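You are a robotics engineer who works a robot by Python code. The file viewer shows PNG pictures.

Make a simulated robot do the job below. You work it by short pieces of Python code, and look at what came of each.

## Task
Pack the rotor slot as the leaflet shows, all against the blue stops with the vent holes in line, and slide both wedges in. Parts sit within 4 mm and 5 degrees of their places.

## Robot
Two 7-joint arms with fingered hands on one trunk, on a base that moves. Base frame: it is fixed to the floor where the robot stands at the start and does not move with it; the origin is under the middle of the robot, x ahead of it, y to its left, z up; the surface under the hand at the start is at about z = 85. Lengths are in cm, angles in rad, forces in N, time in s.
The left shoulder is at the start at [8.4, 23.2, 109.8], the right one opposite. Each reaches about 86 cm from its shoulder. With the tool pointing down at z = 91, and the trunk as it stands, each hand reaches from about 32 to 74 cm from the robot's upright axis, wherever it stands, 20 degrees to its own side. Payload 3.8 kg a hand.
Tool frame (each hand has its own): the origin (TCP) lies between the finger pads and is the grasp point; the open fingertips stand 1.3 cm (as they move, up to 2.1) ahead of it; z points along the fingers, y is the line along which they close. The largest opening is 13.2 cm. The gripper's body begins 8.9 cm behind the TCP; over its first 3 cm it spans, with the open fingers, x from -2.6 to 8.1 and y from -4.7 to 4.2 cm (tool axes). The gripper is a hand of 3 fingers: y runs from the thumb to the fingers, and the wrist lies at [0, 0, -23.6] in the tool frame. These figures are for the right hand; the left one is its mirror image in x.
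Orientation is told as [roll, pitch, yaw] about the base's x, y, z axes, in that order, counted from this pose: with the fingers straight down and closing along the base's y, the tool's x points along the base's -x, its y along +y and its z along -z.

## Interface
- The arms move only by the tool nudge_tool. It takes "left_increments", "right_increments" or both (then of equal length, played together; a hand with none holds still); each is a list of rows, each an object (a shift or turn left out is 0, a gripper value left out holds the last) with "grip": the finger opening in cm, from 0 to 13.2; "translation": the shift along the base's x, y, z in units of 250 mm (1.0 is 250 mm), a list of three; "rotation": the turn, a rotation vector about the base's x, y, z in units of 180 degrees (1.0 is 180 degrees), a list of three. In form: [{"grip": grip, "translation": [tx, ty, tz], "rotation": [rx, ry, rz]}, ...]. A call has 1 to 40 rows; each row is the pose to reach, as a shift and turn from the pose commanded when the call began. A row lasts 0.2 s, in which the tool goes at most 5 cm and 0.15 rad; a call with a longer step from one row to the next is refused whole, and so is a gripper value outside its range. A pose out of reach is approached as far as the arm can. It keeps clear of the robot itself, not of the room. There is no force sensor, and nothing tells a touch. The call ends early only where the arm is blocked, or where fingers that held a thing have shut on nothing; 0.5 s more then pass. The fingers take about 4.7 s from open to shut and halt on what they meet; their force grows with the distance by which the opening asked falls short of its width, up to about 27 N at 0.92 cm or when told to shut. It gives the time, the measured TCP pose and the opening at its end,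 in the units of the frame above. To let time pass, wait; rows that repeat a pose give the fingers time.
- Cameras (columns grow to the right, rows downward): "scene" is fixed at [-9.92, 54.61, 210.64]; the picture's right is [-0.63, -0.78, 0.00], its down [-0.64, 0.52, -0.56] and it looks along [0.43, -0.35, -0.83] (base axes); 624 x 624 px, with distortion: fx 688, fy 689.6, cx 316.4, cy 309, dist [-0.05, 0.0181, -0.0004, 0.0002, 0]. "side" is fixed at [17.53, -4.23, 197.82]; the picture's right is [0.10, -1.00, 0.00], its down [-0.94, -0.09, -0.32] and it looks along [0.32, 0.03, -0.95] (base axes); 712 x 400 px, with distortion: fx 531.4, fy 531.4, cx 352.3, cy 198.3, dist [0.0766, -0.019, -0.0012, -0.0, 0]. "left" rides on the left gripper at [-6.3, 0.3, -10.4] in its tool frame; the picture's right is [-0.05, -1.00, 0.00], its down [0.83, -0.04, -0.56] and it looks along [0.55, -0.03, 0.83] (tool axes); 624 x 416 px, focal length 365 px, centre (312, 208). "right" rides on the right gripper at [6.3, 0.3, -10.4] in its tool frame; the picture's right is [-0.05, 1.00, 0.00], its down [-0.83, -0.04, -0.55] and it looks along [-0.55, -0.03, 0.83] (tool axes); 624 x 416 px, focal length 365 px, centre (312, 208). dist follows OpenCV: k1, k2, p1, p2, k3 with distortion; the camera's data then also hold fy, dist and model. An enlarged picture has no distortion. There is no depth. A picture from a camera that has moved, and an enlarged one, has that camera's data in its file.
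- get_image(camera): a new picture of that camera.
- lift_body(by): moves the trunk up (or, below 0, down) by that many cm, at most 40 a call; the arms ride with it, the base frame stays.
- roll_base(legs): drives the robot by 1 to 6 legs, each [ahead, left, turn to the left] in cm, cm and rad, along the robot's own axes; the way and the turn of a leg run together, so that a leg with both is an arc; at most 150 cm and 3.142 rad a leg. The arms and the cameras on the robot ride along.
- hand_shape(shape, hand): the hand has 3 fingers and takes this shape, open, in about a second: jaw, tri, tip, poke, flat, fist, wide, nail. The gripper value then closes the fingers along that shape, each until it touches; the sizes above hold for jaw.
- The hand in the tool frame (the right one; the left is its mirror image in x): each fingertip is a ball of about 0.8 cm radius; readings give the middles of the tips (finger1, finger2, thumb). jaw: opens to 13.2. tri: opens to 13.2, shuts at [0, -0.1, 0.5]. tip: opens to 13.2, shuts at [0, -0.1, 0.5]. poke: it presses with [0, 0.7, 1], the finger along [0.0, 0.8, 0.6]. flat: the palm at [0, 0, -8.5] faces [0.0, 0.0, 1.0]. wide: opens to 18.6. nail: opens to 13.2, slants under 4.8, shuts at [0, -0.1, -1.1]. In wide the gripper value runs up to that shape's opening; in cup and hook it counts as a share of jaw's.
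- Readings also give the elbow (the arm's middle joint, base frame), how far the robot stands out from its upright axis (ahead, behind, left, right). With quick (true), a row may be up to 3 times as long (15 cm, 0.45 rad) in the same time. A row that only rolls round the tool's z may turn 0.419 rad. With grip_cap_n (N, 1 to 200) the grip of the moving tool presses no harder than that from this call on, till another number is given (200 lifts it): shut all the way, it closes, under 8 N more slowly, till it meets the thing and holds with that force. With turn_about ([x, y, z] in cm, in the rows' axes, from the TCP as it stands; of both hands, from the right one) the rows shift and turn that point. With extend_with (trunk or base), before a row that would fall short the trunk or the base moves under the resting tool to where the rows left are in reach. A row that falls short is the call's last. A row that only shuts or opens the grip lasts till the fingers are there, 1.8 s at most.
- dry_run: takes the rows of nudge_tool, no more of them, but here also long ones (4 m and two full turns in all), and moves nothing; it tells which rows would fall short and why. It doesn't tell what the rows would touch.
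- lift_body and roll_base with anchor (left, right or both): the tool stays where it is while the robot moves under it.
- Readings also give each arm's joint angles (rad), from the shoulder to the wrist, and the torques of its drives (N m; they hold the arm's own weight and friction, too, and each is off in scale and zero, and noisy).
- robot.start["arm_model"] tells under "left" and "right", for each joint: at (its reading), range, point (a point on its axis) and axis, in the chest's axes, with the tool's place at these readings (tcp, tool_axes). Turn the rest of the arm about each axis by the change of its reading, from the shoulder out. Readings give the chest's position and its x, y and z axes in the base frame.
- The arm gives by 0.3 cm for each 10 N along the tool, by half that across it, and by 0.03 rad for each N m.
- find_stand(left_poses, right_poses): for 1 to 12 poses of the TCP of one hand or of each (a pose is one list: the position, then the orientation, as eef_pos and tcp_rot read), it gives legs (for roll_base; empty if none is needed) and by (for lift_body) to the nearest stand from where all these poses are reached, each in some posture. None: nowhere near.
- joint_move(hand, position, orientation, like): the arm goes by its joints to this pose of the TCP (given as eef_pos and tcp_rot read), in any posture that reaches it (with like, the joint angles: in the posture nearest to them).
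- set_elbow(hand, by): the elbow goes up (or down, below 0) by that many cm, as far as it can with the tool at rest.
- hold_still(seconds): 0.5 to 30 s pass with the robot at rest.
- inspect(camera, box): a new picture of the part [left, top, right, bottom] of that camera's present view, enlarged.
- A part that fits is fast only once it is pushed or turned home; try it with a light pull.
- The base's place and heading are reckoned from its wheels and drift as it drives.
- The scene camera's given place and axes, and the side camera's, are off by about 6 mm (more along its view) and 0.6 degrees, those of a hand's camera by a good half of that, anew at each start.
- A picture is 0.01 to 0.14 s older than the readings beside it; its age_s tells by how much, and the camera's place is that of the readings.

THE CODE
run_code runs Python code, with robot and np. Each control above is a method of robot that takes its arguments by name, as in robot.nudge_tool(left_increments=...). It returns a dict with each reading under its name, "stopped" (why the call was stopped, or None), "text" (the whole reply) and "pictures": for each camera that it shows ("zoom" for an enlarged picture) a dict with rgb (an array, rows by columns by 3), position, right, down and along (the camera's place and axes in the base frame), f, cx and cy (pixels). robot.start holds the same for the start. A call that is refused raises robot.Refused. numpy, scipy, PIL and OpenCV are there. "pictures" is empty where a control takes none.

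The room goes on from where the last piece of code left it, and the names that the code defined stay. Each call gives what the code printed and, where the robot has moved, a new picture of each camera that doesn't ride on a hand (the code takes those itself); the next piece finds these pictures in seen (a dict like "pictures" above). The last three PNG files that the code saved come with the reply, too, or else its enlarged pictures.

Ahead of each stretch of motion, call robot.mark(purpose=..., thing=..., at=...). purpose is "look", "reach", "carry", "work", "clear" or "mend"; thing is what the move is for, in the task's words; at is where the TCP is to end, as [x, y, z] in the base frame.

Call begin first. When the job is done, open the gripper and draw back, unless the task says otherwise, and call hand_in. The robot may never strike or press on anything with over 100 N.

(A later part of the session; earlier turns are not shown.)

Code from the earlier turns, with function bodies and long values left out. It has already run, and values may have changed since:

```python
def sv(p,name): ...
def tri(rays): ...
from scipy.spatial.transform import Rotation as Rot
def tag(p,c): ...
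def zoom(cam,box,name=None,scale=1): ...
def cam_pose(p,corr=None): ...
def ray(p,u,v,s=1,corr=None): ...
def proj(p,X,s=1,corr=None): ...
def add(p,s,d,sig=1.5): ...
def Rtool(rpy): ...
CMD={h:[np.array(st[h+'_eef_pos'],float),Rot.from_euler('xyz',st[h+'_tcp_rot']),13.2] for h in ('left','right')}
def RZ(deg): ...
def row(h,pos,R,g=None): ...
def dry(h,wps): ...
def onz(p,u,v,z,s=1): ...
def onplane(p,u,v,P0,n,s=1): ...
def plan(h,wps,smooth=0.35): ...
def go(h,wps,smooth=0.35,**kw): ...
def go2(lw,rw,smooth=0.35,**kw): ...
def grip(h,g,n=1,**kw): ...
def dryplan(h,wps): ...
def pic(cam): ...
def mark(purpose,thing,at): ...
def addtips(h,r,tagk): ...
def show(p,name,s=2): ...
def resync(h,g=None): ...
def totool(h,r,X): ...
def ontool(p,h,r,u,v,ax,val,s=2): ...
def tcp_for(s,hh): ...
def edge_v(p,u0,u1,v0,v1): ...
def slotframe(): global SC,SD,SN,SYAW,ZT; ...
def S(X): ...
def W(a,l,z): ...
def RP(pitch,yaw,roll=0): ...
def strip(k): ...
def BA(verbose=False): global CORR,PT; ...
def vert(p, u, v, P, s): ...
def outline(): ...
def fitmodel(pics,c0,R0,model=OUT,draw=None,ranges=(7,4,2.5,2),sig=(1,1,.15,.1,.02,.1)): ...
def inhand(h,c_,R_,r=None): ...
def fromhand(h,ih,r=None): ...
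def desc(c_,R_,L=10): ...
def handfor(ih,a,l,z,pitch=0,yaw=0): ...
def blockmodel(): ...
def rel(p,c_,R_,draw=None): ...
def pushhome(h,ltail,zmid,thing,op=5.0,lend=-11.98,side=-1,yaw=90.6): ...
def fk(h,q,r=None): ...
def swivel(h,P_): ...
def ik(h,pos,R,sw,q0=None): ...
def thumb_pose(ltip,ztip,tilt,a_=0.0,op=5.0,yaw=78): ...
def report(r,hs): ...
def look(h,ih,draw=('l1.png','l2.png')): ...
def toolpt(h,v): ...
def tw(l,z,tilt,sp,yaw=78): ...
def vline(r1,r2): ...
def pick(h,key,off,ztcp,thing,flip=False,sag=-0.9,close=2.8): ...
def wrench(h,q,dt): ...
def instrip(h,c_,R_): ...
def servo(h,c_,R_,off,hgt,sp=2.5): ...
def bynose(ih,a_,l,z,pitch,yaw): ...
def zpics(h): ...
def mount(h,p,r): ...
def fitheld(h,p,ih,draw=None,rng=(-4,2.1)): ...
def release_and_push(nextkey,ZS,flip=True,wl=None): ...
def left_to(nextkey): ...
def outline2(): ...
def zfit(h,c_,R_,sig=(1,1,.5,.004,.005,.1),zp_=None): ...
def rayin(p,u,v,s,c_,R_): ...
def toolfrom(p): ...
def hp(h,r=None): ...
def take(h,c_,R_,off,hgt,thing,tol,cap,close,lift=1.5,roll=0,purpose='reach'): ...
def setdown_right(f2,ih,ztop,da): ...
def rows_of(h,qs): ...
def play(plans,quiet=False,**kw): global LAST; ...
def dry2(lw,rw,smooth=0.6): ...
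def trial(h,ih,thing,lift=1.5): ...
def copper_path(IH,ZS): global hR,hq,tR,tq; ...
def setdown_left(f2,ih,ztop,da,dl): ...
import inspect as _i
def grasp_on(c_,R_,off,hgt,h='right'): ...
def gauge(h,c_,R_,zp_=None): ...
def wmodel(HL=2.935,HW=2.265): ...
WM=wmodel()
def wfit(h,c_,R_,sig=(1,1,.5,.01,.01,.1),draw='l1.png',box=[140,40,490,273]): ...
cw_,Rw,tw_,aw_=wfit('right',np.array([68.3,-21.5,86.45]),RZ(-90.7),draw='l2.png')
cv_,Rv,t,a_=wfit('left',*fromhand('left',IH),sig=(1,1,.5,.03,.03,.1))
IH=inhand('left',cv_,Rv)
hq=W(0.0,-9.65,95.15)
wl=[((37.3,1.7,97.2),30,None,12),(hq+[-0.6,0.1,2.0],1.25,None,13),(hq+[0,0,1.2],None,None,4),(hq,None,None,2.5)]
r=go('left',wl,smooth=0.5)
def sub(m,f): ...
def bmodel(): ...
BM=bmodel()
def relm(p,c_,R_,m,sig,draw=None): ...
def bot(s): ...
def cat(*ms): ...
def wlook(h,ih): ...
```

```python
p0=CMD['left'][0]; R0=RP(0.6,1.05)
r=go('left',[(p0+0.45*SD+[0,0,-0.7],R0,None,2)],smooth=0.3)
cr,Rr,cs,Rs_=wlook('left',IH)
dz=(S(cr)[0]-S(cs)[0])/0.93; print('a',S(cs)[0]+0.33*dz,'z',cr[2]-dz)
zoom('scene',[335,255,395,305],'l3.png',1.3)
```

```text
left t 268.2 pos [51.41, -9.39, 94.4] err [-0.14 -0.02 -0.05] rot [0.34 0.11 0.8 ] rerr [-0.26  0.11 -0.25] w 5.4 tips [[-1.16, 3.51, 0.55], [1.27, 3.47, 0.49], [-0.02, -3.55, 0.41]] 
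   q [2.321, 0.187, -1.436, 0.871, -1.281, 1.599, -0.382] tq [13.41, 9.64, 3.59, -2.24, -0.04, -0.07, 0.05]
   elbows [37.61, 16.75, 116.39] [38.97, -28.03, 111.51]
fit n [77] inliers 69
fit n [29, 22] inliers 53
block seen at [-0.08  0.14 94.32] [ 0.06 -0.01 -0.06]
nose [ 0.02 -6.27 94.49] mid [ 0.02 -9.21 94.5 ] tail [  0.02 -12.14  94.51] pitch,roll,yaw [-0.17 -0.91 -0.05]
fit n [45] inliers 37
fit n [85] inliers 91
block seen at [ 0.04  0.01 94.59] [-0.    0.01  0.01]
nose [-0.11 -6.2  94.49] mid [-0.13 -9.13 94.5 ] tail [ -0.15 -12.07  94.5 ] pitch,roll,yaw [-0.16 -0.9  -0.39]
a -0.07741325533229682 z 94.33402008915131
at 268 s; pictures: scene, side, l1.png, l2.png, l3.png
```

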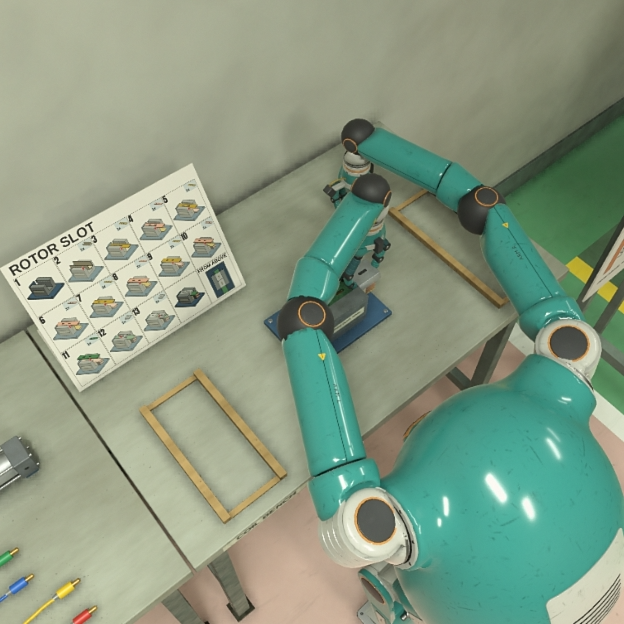

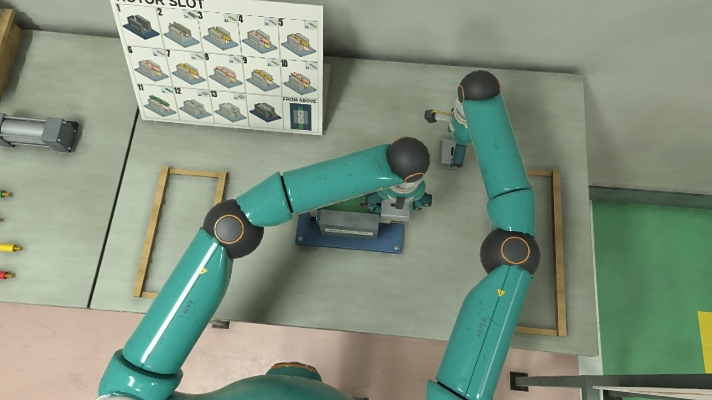

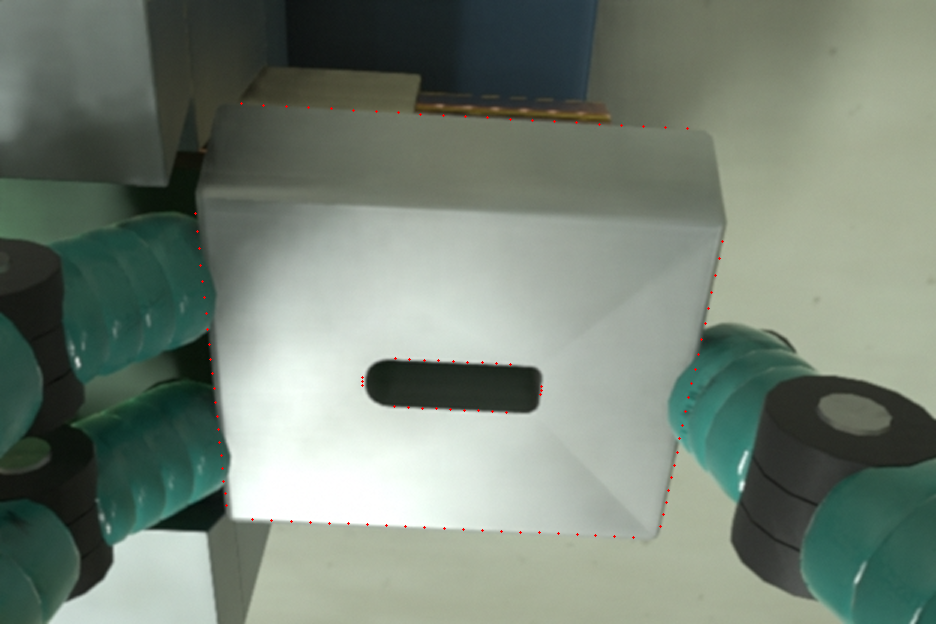

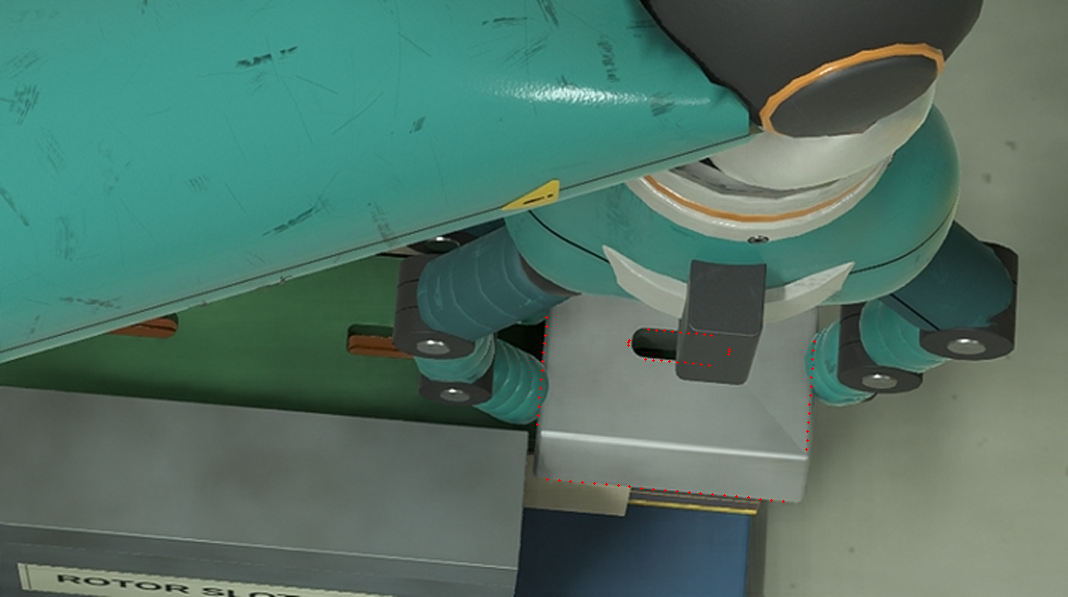

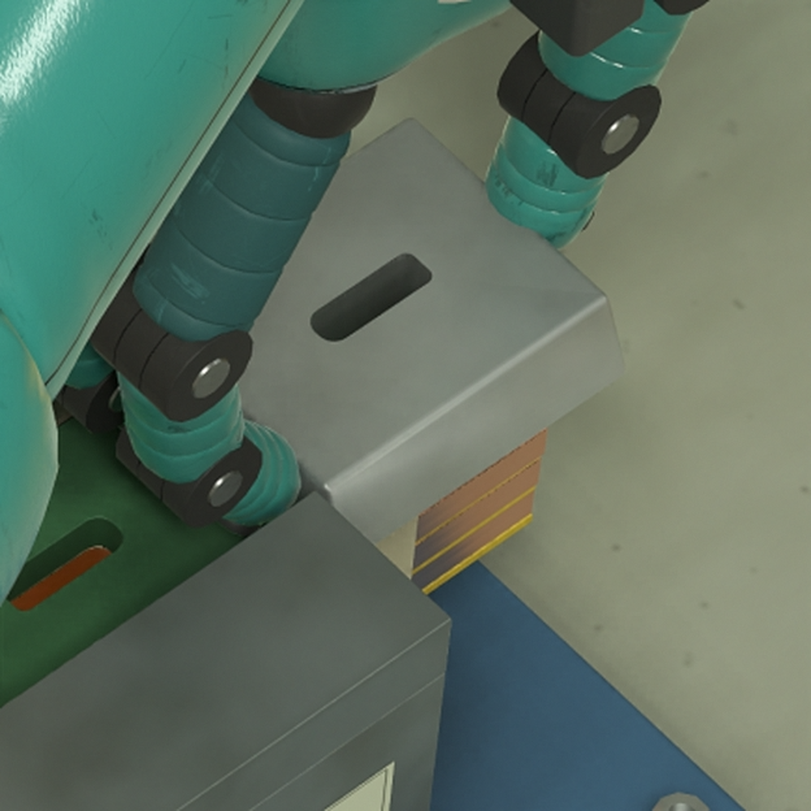

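```python
mark('work','wedge',W(0,3.4,94.7))
p0=CMD['left'][0]; r0=r
r=go('left',[(p0+0.07*SN+0.1*SD+[0,0,0.05],None,None,1),(p0+0.07*SN+0.75*SD+[0,0,0.05],None,None,1.5)],smooth=0.2)
print('F',wrench('left',r['left_joint angles'],np.array(r['left_joint torques'])-r0['left_joint torques']))
cr,Rr,cs,Rs_=wlook('left',IH)
dz=(S(cr)[0]-S(cs)[0])/0.93; print('a',S(cs)[0]+0.33*dz,'z',cr[2]-dz)
```

```text
left t 269.3 pos [51.5, -8.59, 94.41] err [-0.11  0.03 -0.09] rot [0.34 0.11 0.8 ] rerr [-0.26  0.11 -0.25] w 5.4 tips [[-1.16, 3.51, 0.55], [1.27, 3.47, 0.49], [-0.03, -3.67, 0.41]] 
   q [2.318, 0.215, -1.436, 0.909, -1.281, 1.597, -0.372] tq [12.69, 9.46, 4.11, -2.34, -0.02, 0.06, 0.09]
   elbows [37.98, 17.67, 116.92] [39.11, -27.48, 111.36]
F [ 0.21 -0.2  -0.46 -0.04 -0.04 -0.04]
fit n [79] inliers 72
fit n [33, 24] inliers 55
block seen at [ 0.04  0.05 94.47] [ 0.08 -0.2  -0.11]
nose [ 0.12 -5.56 94.69] mid [ 0.12 -8.49 94.68] tail [  0.11 -11.43  94.67] pitch,roll,yaw [ 0.18 -1.04 -0.11]
fit n [42] inliers 28
fit n [86] inliers 90
block seen at [ 0.04  0.02 94.59] [-0.  0.  0.]
nose [-0.03 -5.49 94.68] mid [-0.06 -8.42 94.67] tail [ -0.08 -11.36  94.66] pitch,roll,yaw [ 0.18 -1.04 -0.53]
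a 0.005872961784134961 z 94.49088945124923
at 269 s; pictures: scene, side, l1.png, l3.png, l2.png
```

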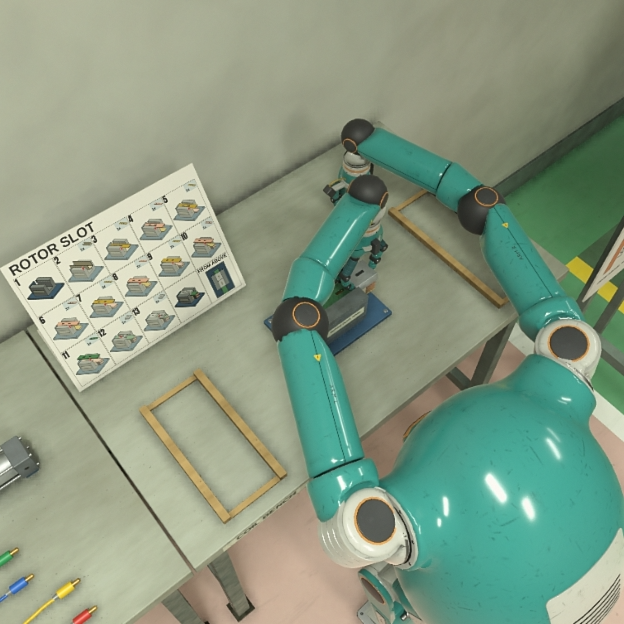

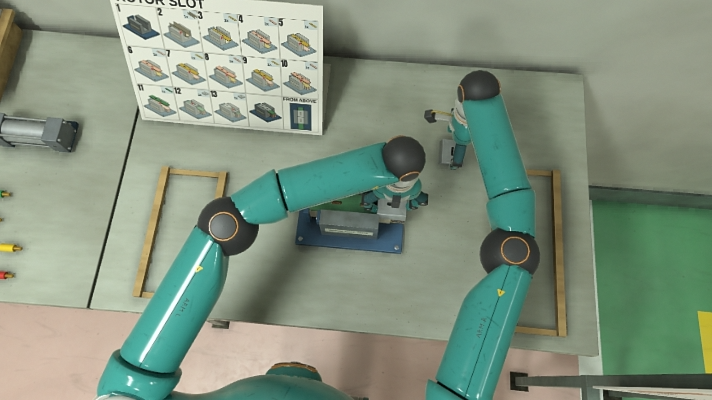

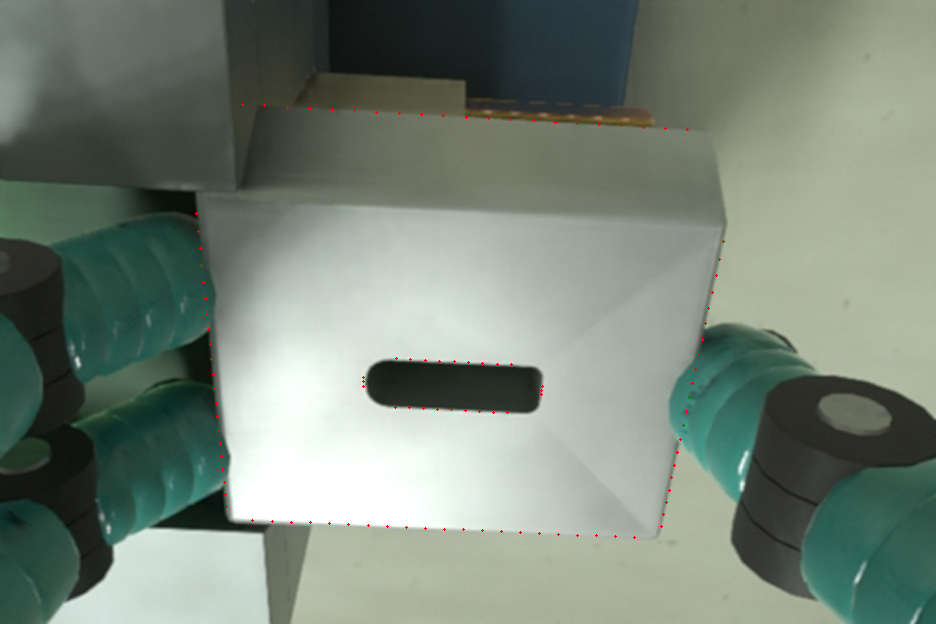

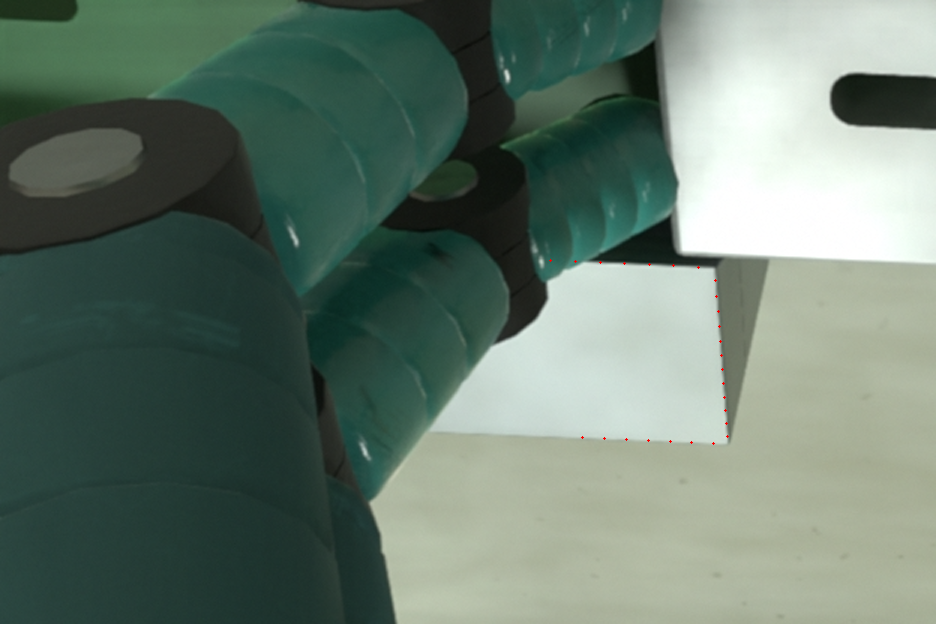

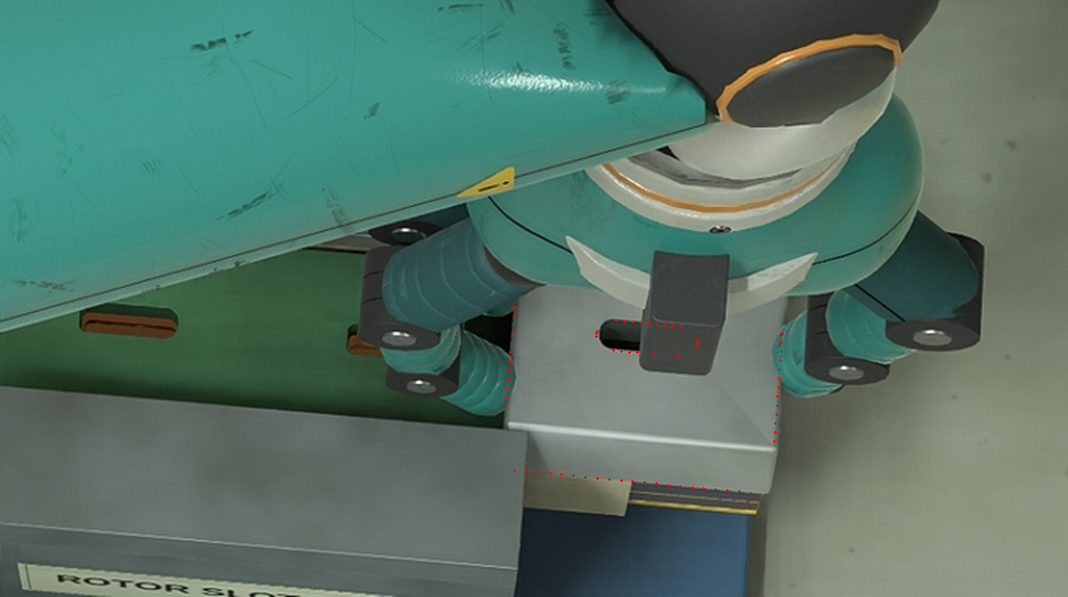

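```python
a0,l0,z0=S(CMD['left'][0]); print(a0,l0,z0); r0=r
wl=[(W(a0,-6.8,z0-0.03),None,None,3),(W(a0,-5.6,z0-0.03),None,6.6,1.6),(W(a0,-3.5,z0+0.22),RP(4,1.05),None,4),(W(a0,2.8,z0+0.22),None,None,5),(W(a0,3.68,z0+0.22),None,None,2)]
cw_,Rw,tw_,aw_=wfit('right',cw_,Rw,draw=None)
gw=CMD['right'][0]-Rw.apply(tw_)+[0,0,0.12]
wr=[(gw+[0,0,1.4],-90.3,7.0,1),(gw,None,None,1)]
assert dry2(wl,wr,0.3)
r=go2(wl,wr,smooth=0.3)
print('thumb',S(toolpt('left',[0,-4.2,0.4])))
show(pic('left'),'l1.png',1.5); zoom('side',[295,165,415,232],'l2.png',1.5)
cw_,Rw,tw_,aw_=wfit('right',cw_,Rw,draw='l3.png')
```

```text
0.06999999999999812 -8.45 94.5
fit n [107] inliers 91
wedge [ 68.32 -21.35  86.45] [  1.06  -0.21 -90.27] tcp in wedge [0.05 0.05 2.66] [-1.2   0.23 -0.55]
20 ['every row is in reach']
left t 273.8 pos [51.35, 3.29, 94.78] err [-0.11 -0.21  0.06] rot [3.78 0.17 0.69] rerr [-0.22  0.19 -0.36] w 6.55 tips [[-1.28, 3.93, 0.45], [1.18, 3.94, 0.41], [-0.03, -4.16, 0.43]] 
   q [2.281, 0.581, -1.477, 1.367, -1.274, 1.593, -0.298] tq [12.81, 7.35, 4.83, -2.05, 0.02, 0.35, -0.04]
right t 273.8 pos [68.26, -21.51, 86.72] err [ 0.01  0.   -0.04] rot [ -0.23  -0.06 -90.47] rerr [-0.06  0.23 -0.17] w 7.03 tips [[1.22, 4.3, 0.59], [-1.22, 4.27, 0.47], [-0.04, -4.42, 0.43]] 
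   q [1.927, 0.86, -1.328, 0.754, 1.635, -1.576, 0.328] tq [18.19, 5.22, 4.08, -0.44, 0.0, -0.09, -0.06]
   elbows [39.59, 29.25, 118.64] [39.02, -27.99, 109.83]
thumb [-0.05 -0.7  94.1 ]
fit n [98] inliers 87
wedge [ 68.32 -21.48  86.42] [  0.49  -0.32 -90.22] tcp in wedge [-0.03 -0.06  0.15] [-0.76  0.19 -0.1 ]
at 274 s; pictures: scene, side, l1.png, l2.png, l3.png
```

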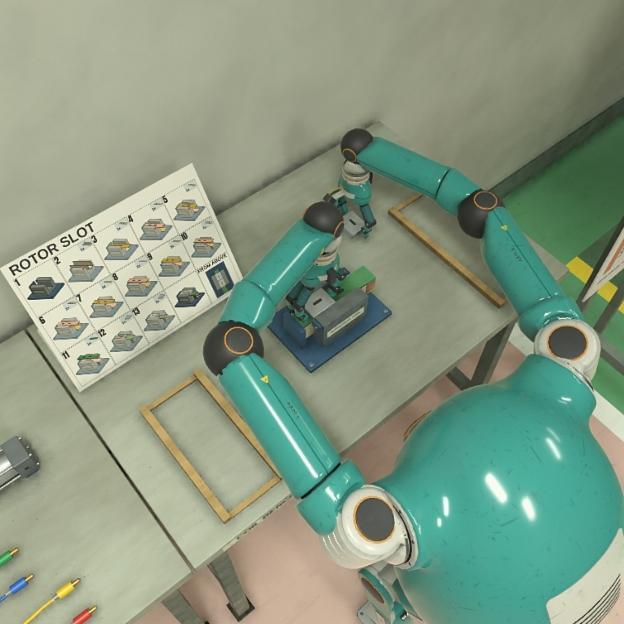

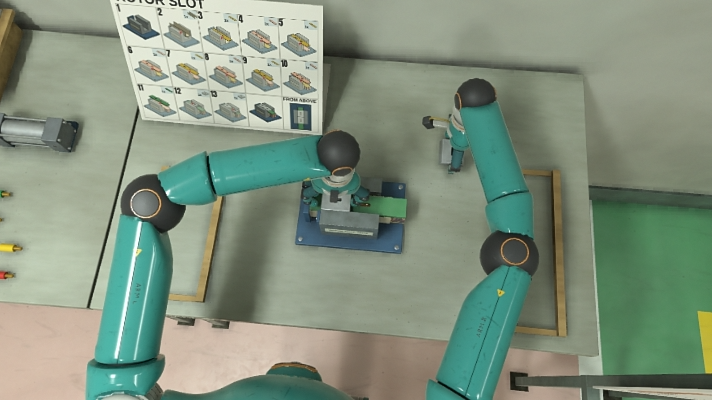

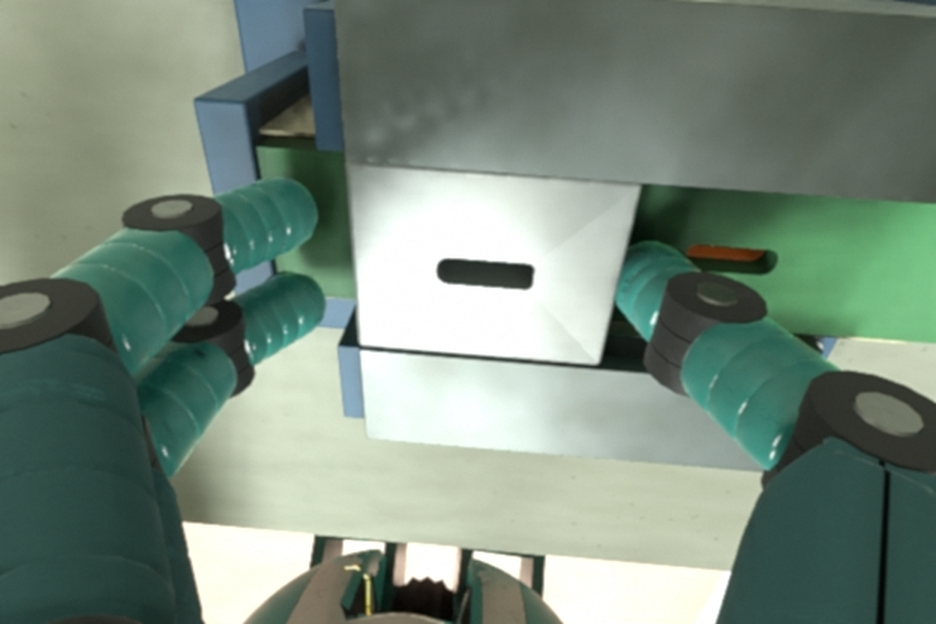

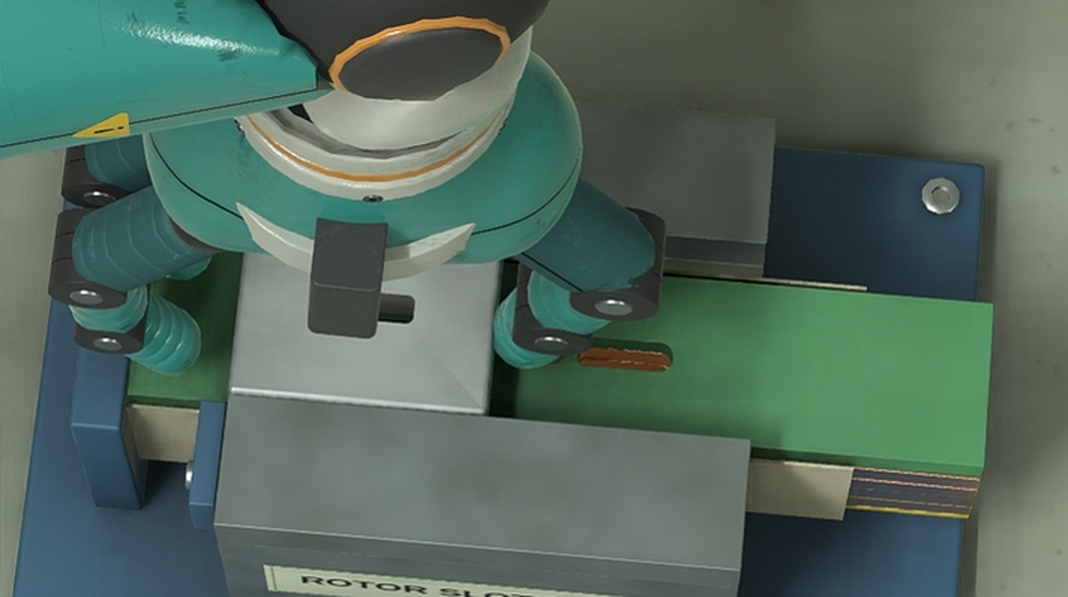

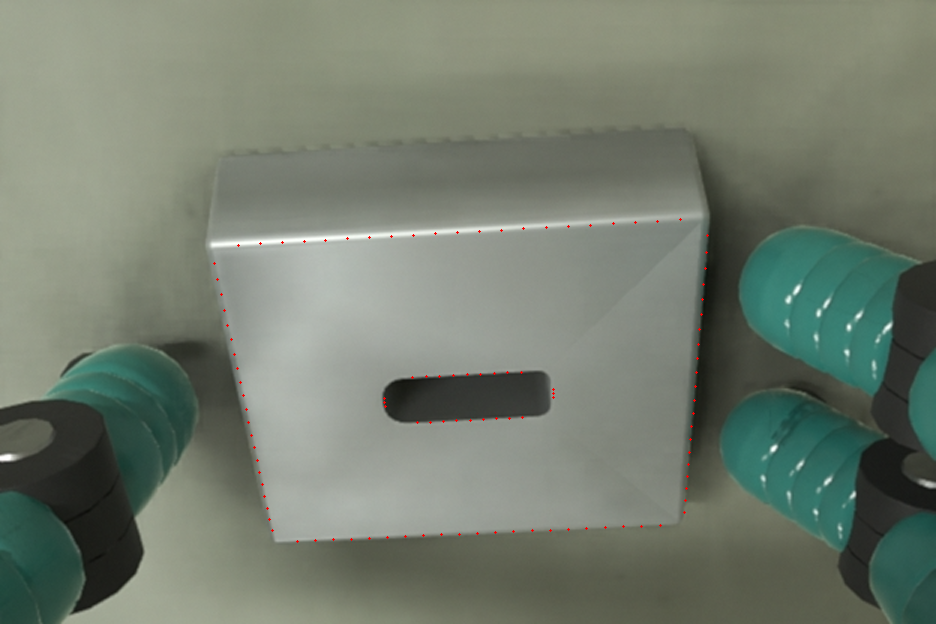

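```python
p0=CMD['left'][0]
wl=[(p0-0.5*SD+[0,0,0.1],None,None,3),(p0-0.5*SD+[0,0,3.6],None,None,9),((42,31,101),0,None,20)]
q0=CMD['right'][0]
wr=[(q0+[0,0,-0.11],None,None,0.3),(None,None,4.7,1)]
assert dry2(wl,wr,0.3)
mark('clear','wedge',(42,31,101))
r=go2(wl,wr,smooth=0.3,grip_cap_n=200)
cw_,Rw,tw_,aw_=wfit('right',cw_,Rw,sig=(1,1,.5,.03,.03,.1))
zoom('side',[295,165,415,232],'l2.png',1.5)
assert 5.25<r['right_gripper_width']<5.95 and tw_[2]<0.2
mark('carry','wedge',W(0,-9.4,94.5))
IH=inhand('right',cw_,Rw)
r=go('right',[(CMD['right'][0]+[0,0,1.5],None,None,4)],smooth=0.35)
cw_,Rw,tw_,aw_=wfit('right',*fromhand('right',IH),sig=(1,1,.5,.03,.03,.1)); IH=inhand('right',cw_,Rw)
```

```text
12 ['every row is in reach']
left t 276.7 pos [41.93, 31.12, 101.09] err [-0.07  0.12  0.09] rot [-0.23 -0.11 -0.06] rerr [-0.23 -0.11 -0.06] w 6.5 tips [[-1.28, 3.93, 0.45], [1.18, 3.94, 0.41], [-0.03, -4.16, 0.43]] 
   q [2.248, 1.543, -1.363, 2.07, -1.14, 1.672, -0.529] tq [7.15, 1.22, 4.19, -2.47, 0.05, 0.06, 0.01]
right t 276.7 pos [68.23, -21.46, 86.46] err [-0.02  0.05 -0.19] rot [ -0.23  -0.06 -90.47] rerr [-0.06  0.23 -0.17] w 5.42 tips [[1.18, 3.6, 0.51], [-1.19, 3.58, 0.53], [-0.03, -3.49, 0.4]] 
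   q [1.927, 0.86, -1.328, 0.756, 1.635, -1.574, 0.328] tq [18.8, 5.91, 4.23, -0.04, 0.01, -0.17, 0.01]
   elbows [25.08, 55.19, 120.35] [39.46, -27.77, 109.81]
fit n [78] inliers 78
wedge [ 68.28 -21.41  86.55] [  1.39   0.37 -89.74] tcp in wedge [ 0.02 -0.07 -0.06] [-1.61 -0.4  -0.65]
right t 277.8 pos [68.3, -21.48, 88.18] err [0.05 0.03 0.03] rot [ -0.23  -0.06 -90.47] rerr [-0.06  0.23 -0.17] w 5.42 tips [[1.18, 3.6, 0.51], [-1.19, 3.58, 0.53], [-0.03, -3.49, 0.4]] 
   q [1.95, 0.862, -1.319, 0.747, 1.634, -1.604, 0.325] tq [19.41, 5.01, 4.14, -0.65, -0.01, -0.16, -0.09]
   elbows [25.08, 55.19, 120.35] [39.18, -27.7, 110.67]
fit n [85] inliers 81
wedge [ 68.37 -21.49  87.86] [  0.57  -1.29 -90.24] tcp in wedge [-0.08 -0.05  0.14] [-0.82  1.1  -0.13]
at 278 s; pictures: scene, side, l2.png, l1.png
```

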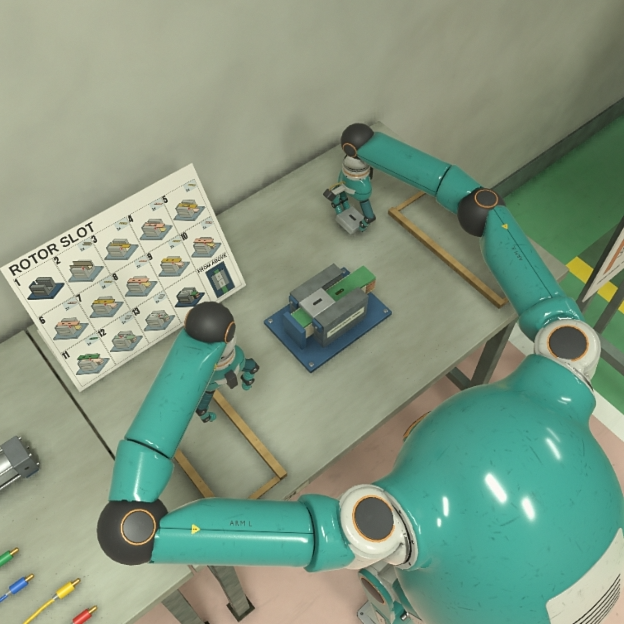

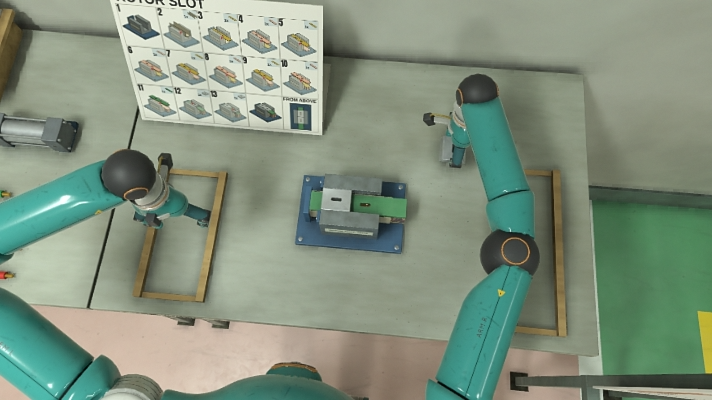

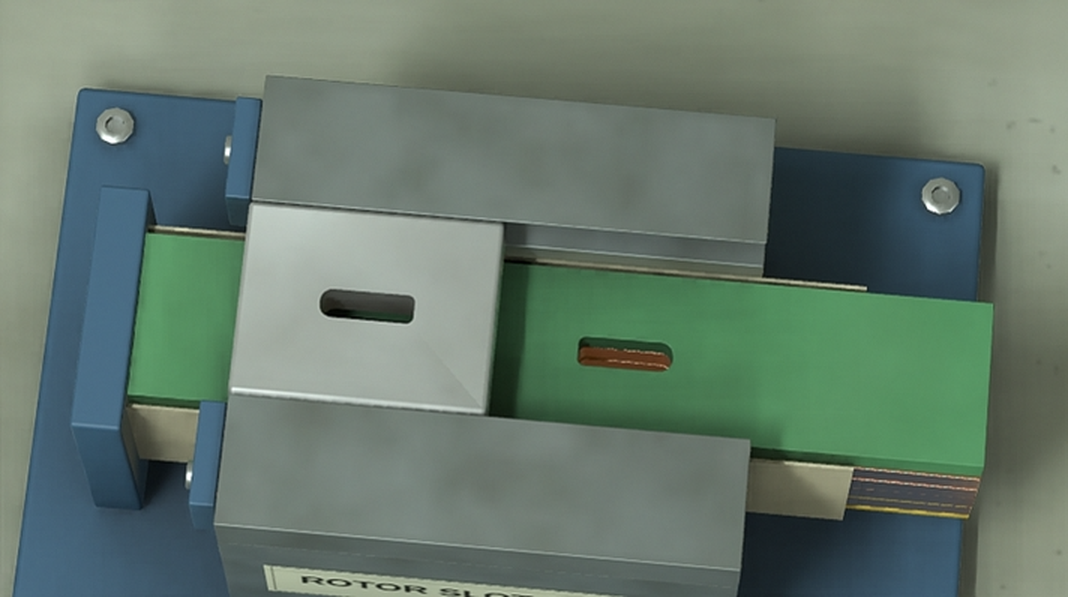

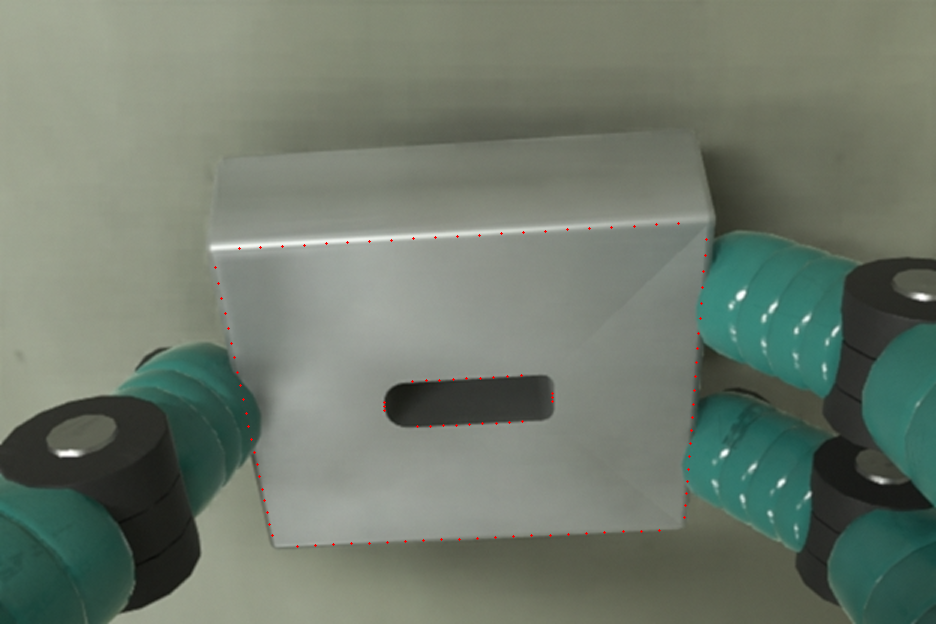

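```python
IH=(np.array([0.03,0.06,-0.05]),Rot.from_rotvec(np.radians([0.4,0,0.2]))*RZ(180))
hq=W(0.0,-9.6,95.15); YW=-179.45
wr=[((63,-19,96.3),-135,None,11),(hq+[0.6,-0.3,2.1],RP(0.5,YW),None,12),(hq+[0,0,1.2],None,None,4),(hq,None,None,2.5)]
assert dry2(None,wr+[(W(0,-9.4,94.5),None,None,5),(W(0,-6,94.5),None,None,8),(W(0,-2.5,95.4),RP(12,YW),None,8)],0.5)
mark('carry','wedge',W(0,-9.4,94.5))
r=go('right',wr,smooth=0.5)
cr,Rr,cs,Rs_=wlook('right',IH)
dz=(S(cr)[0]-S(cs)[0])/0.93; print('a',S(cs)[0]+0.33*dz,'z',cr[2]-dz)
```

```text
23 ['every row is in reach']
right t 281.7 pos [51.51, -9.71, 95.2] err [-0.05  0.06  0.05] rot [  -0.57   -0.17 -179.45] rerr [ 0.07  0.17 -0.  ] w 5.42 tips [[1.18, 3.6, 0.51], [-1.19, 3.58, 0.53], [-0.03, -3.49, 0.4]] 
   q [2.065, 1.136, -1.297, 1.735, 1.806, -1.632, 2.637] tq [14.88, 3.83, 6.39, -1.19, -0.06, -0.04, -0.07]
   elbows [24.87, 55.3, 120.56] [35.12, -34.57, 115.96]
fit n [84] inliers 73
fit n [50, 22] inliers 76
block seen at [ 0.14  0.13 94.52] [-0.   -0.03 -0.07]
nose [ 0.07 -6.75 95.24] mid [ 0.07 -9.69 95.26] tail [  0.08 -12.62  95.28] pitch,roll,yaw [-0.31 -1.19  0.13]
fit n [45] inliers 38
fit n [78] inliers 70
block seen at [ 0.04  0.02 94.59] [ 0.    0.   -0.04]
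nose [-0.08 -6.63 95.24] mid [-0.12 -9.57 95.26] tail [ -0.16 -12.5   95.27] pitch,roll,yaw [-0.3  -1.19 -0.77]
a -0.049744819419189776 z 95.05568700973345
at 282 s; pictures: scene, side, l1.png, l3.png, l2.png
```

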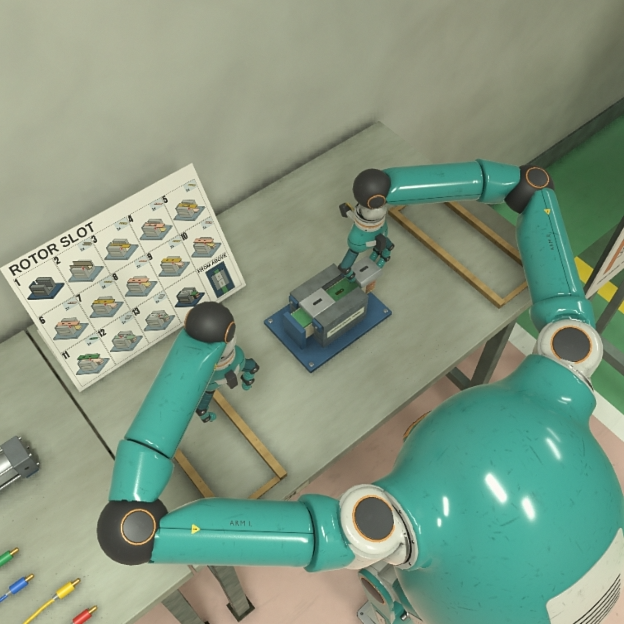

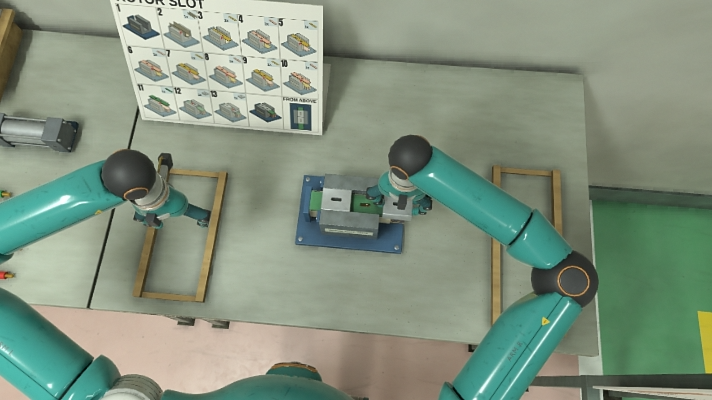

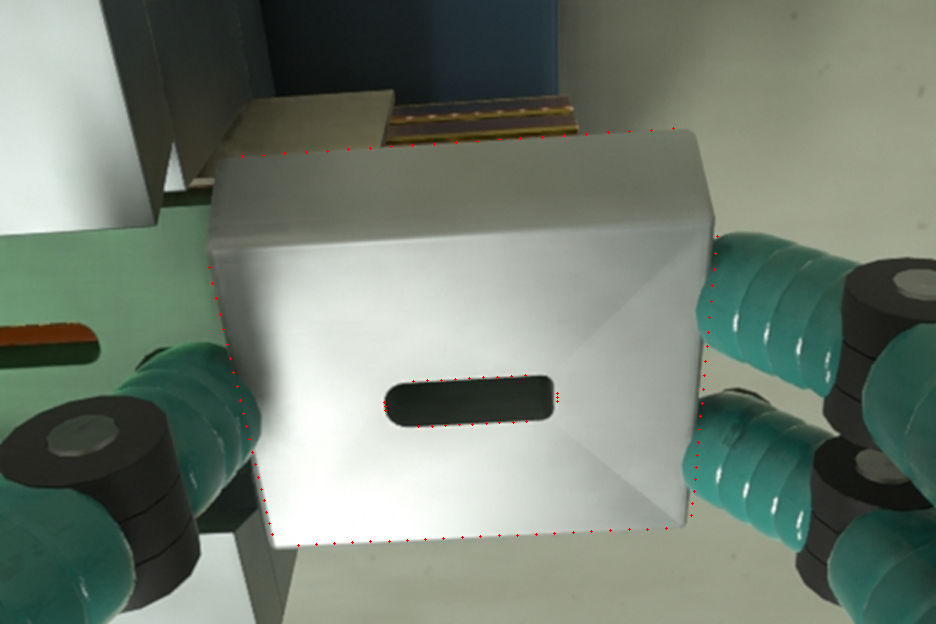

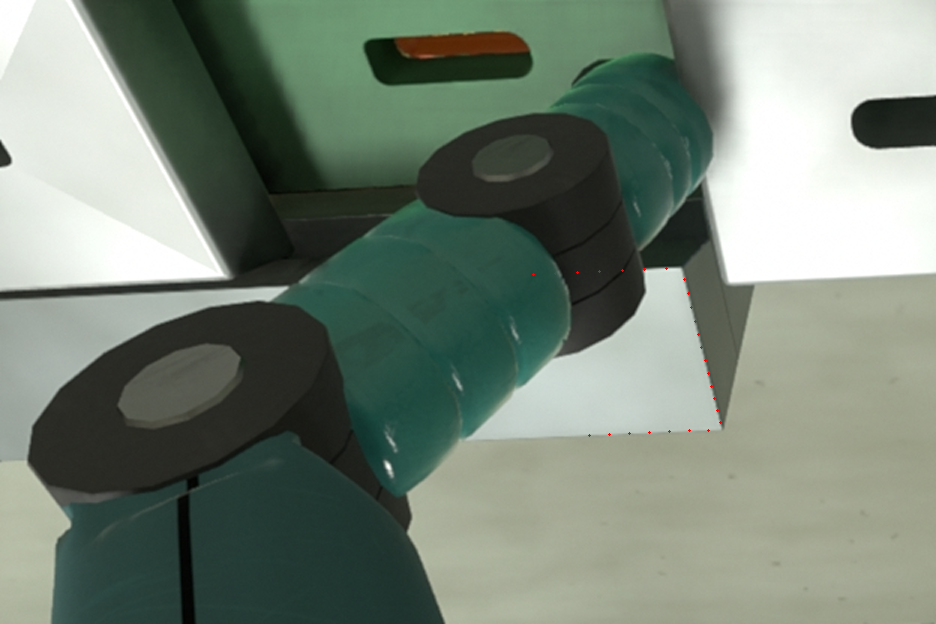

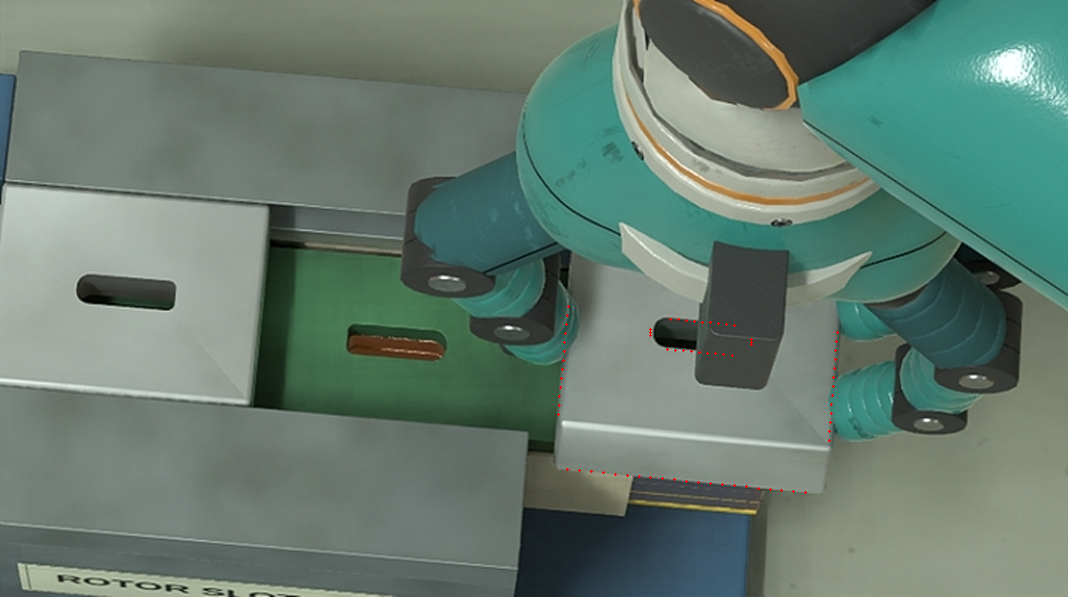

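```python
p0=CMD['right'][0]
r=go('right',[(p0+0.36*SD+0.03*SN+[0,0,-0.63],RP(0.6,YW+0.2),None,2)],smooth=0.3)
cr,Rr,cs,Rs_=wlook('right',IH)
n1=S(cr+Rr.apply([0,2.9,0])); n2=S(cs+Rs_.apply([0,2.9,0])); dz=(n1[0]-n2[0])/0.93; an=n2[0]+0.33*dz; zn=n1[2]-dz; print('a',an,'z',zn)
if abs(an)<0.16 and abs(zn-94.42)<0.17:
    mark('work','wedge',W(0,-2.5,95.4))
    p0=CMD['right'][0]; r0=r; cor=-0.8*an*SN+[0,0,0.6*(94.43-zn)]
    r=go('right',[(p0+cor+0.1*SD,None,None,1),(p0+cor+0.75*SD,None,None,1.5)],smooth=0.2)
    print('F',wrench('right',r['right_joint angles'],np.array(r['right_joint torques'])-r0['right_joint torques']))
    cr,Rr,cs,Rs_=wlook('right',IH)
    dz=(S(cr)[0]-S(cs)[0])/0.93; print('a',S(cs)[0]+0.33*dz,'z',cr[2]-dz,S(CMD['right'][0]))
```

```text
right t 282.9 pos [51.61, -9.41, 94.51] err [ 0.03  0.   -0.01] rot [  -0.57   -0.17 -179.39] rerr [-0.03  0.17 -0.14] w 5.42 tips [[1.18, 3.6, 0.51], [-1.19, 3.58, 0.53], [-0.03, -3.49, 0.4]] 
   q [2.061, 1.127, -1.319, 1.737, 1.799, -1.607, 2.639] tq [15.14, 4.17, 6.25, -1.26, 0.0, 0.02, -0.1]
   elbows [24.61, 55.19, 120.6] [34.94, -34.32, 116.2]
fit n [78] inliers 64
fit n [49, 21] inliers 72
block seen at [-0.08 -0.   94.49] [-0.04  0.   -0.22]
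nose [ 0.15 -6.42 94.54] mid [ 0.14 -9.35 94.53] tail [  0.13 -12.29  94.51] pitch,roll,yaw [ 0.34 -0.73 -0.23]
fit n [45] inliers 34
fit n [79] inliers 71
block seen at [ 0.04  0.02 94.59] [ 0.    0.   -0.03]
nose [ 0.01 -6.34 94.54] mid [-0.02 -9.28 94.52] tail [ -0.05 -12.21  94.51] pitch,roll,yaw [ 0.34 -0.73 -0.55]
a 0.057707419960403114 z 94.38597290176571
right t 283.9 pos [51.4, -8.55, 94.5] err [-0.13  0.12 -0.05] rot [  -0.57   -0.17 -179.39] rerr [-0.03  0.17 -0.14] w 5.42 tips [[1.18, 3.6, 0.51], [-1.19, 3.58, 0.53], [-0.03, -3.49, 0.4]] 
   q [2.066, 1.112, -1.318, 1.735, 1.801, -1.609, 2.656] tq [14.9, 3.19, 6.05, -0.89, 0.02, 0.05, 0.0]
   elbows [24.92, 55.47, 120.65] [35.39, -33.81, 116.13]
F [ 0.56 -1.38  0.98  0.27  0.12  0.09]
fit n [75] inliers 64
fit n [54, 24] inliers 81
block seen at [ 0.03  0.03 94.48] [-0.05  0.03 -0.11]
nose [ 0.06 -5.68 94.69] mid [ 0.04 -8.62 94.64] tail [  0.02 -11.55  94.6 ] pitch,roll,yaw [ 0.89 -0.61 -0.4 ]
fit n [39] inliers 35
fit n [83] inliers 74
block seen at [ 0.04  0.02 94.59] [-0.    0.   -0.04]
nose [-0.08 -5.6  94.69] mid [-0.12 -8.54 94.64] tail [ -0.17 -11.47  94.6 ] pitch,roll,yaw [ 0.89 -0.61 -0.84]
a -0.06482711713537559 z 94.46535160202772 [-0.02 -8.49 94.55]
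at 284 s; pictures: scene, side, l1.png, l3.png, l2.png
```

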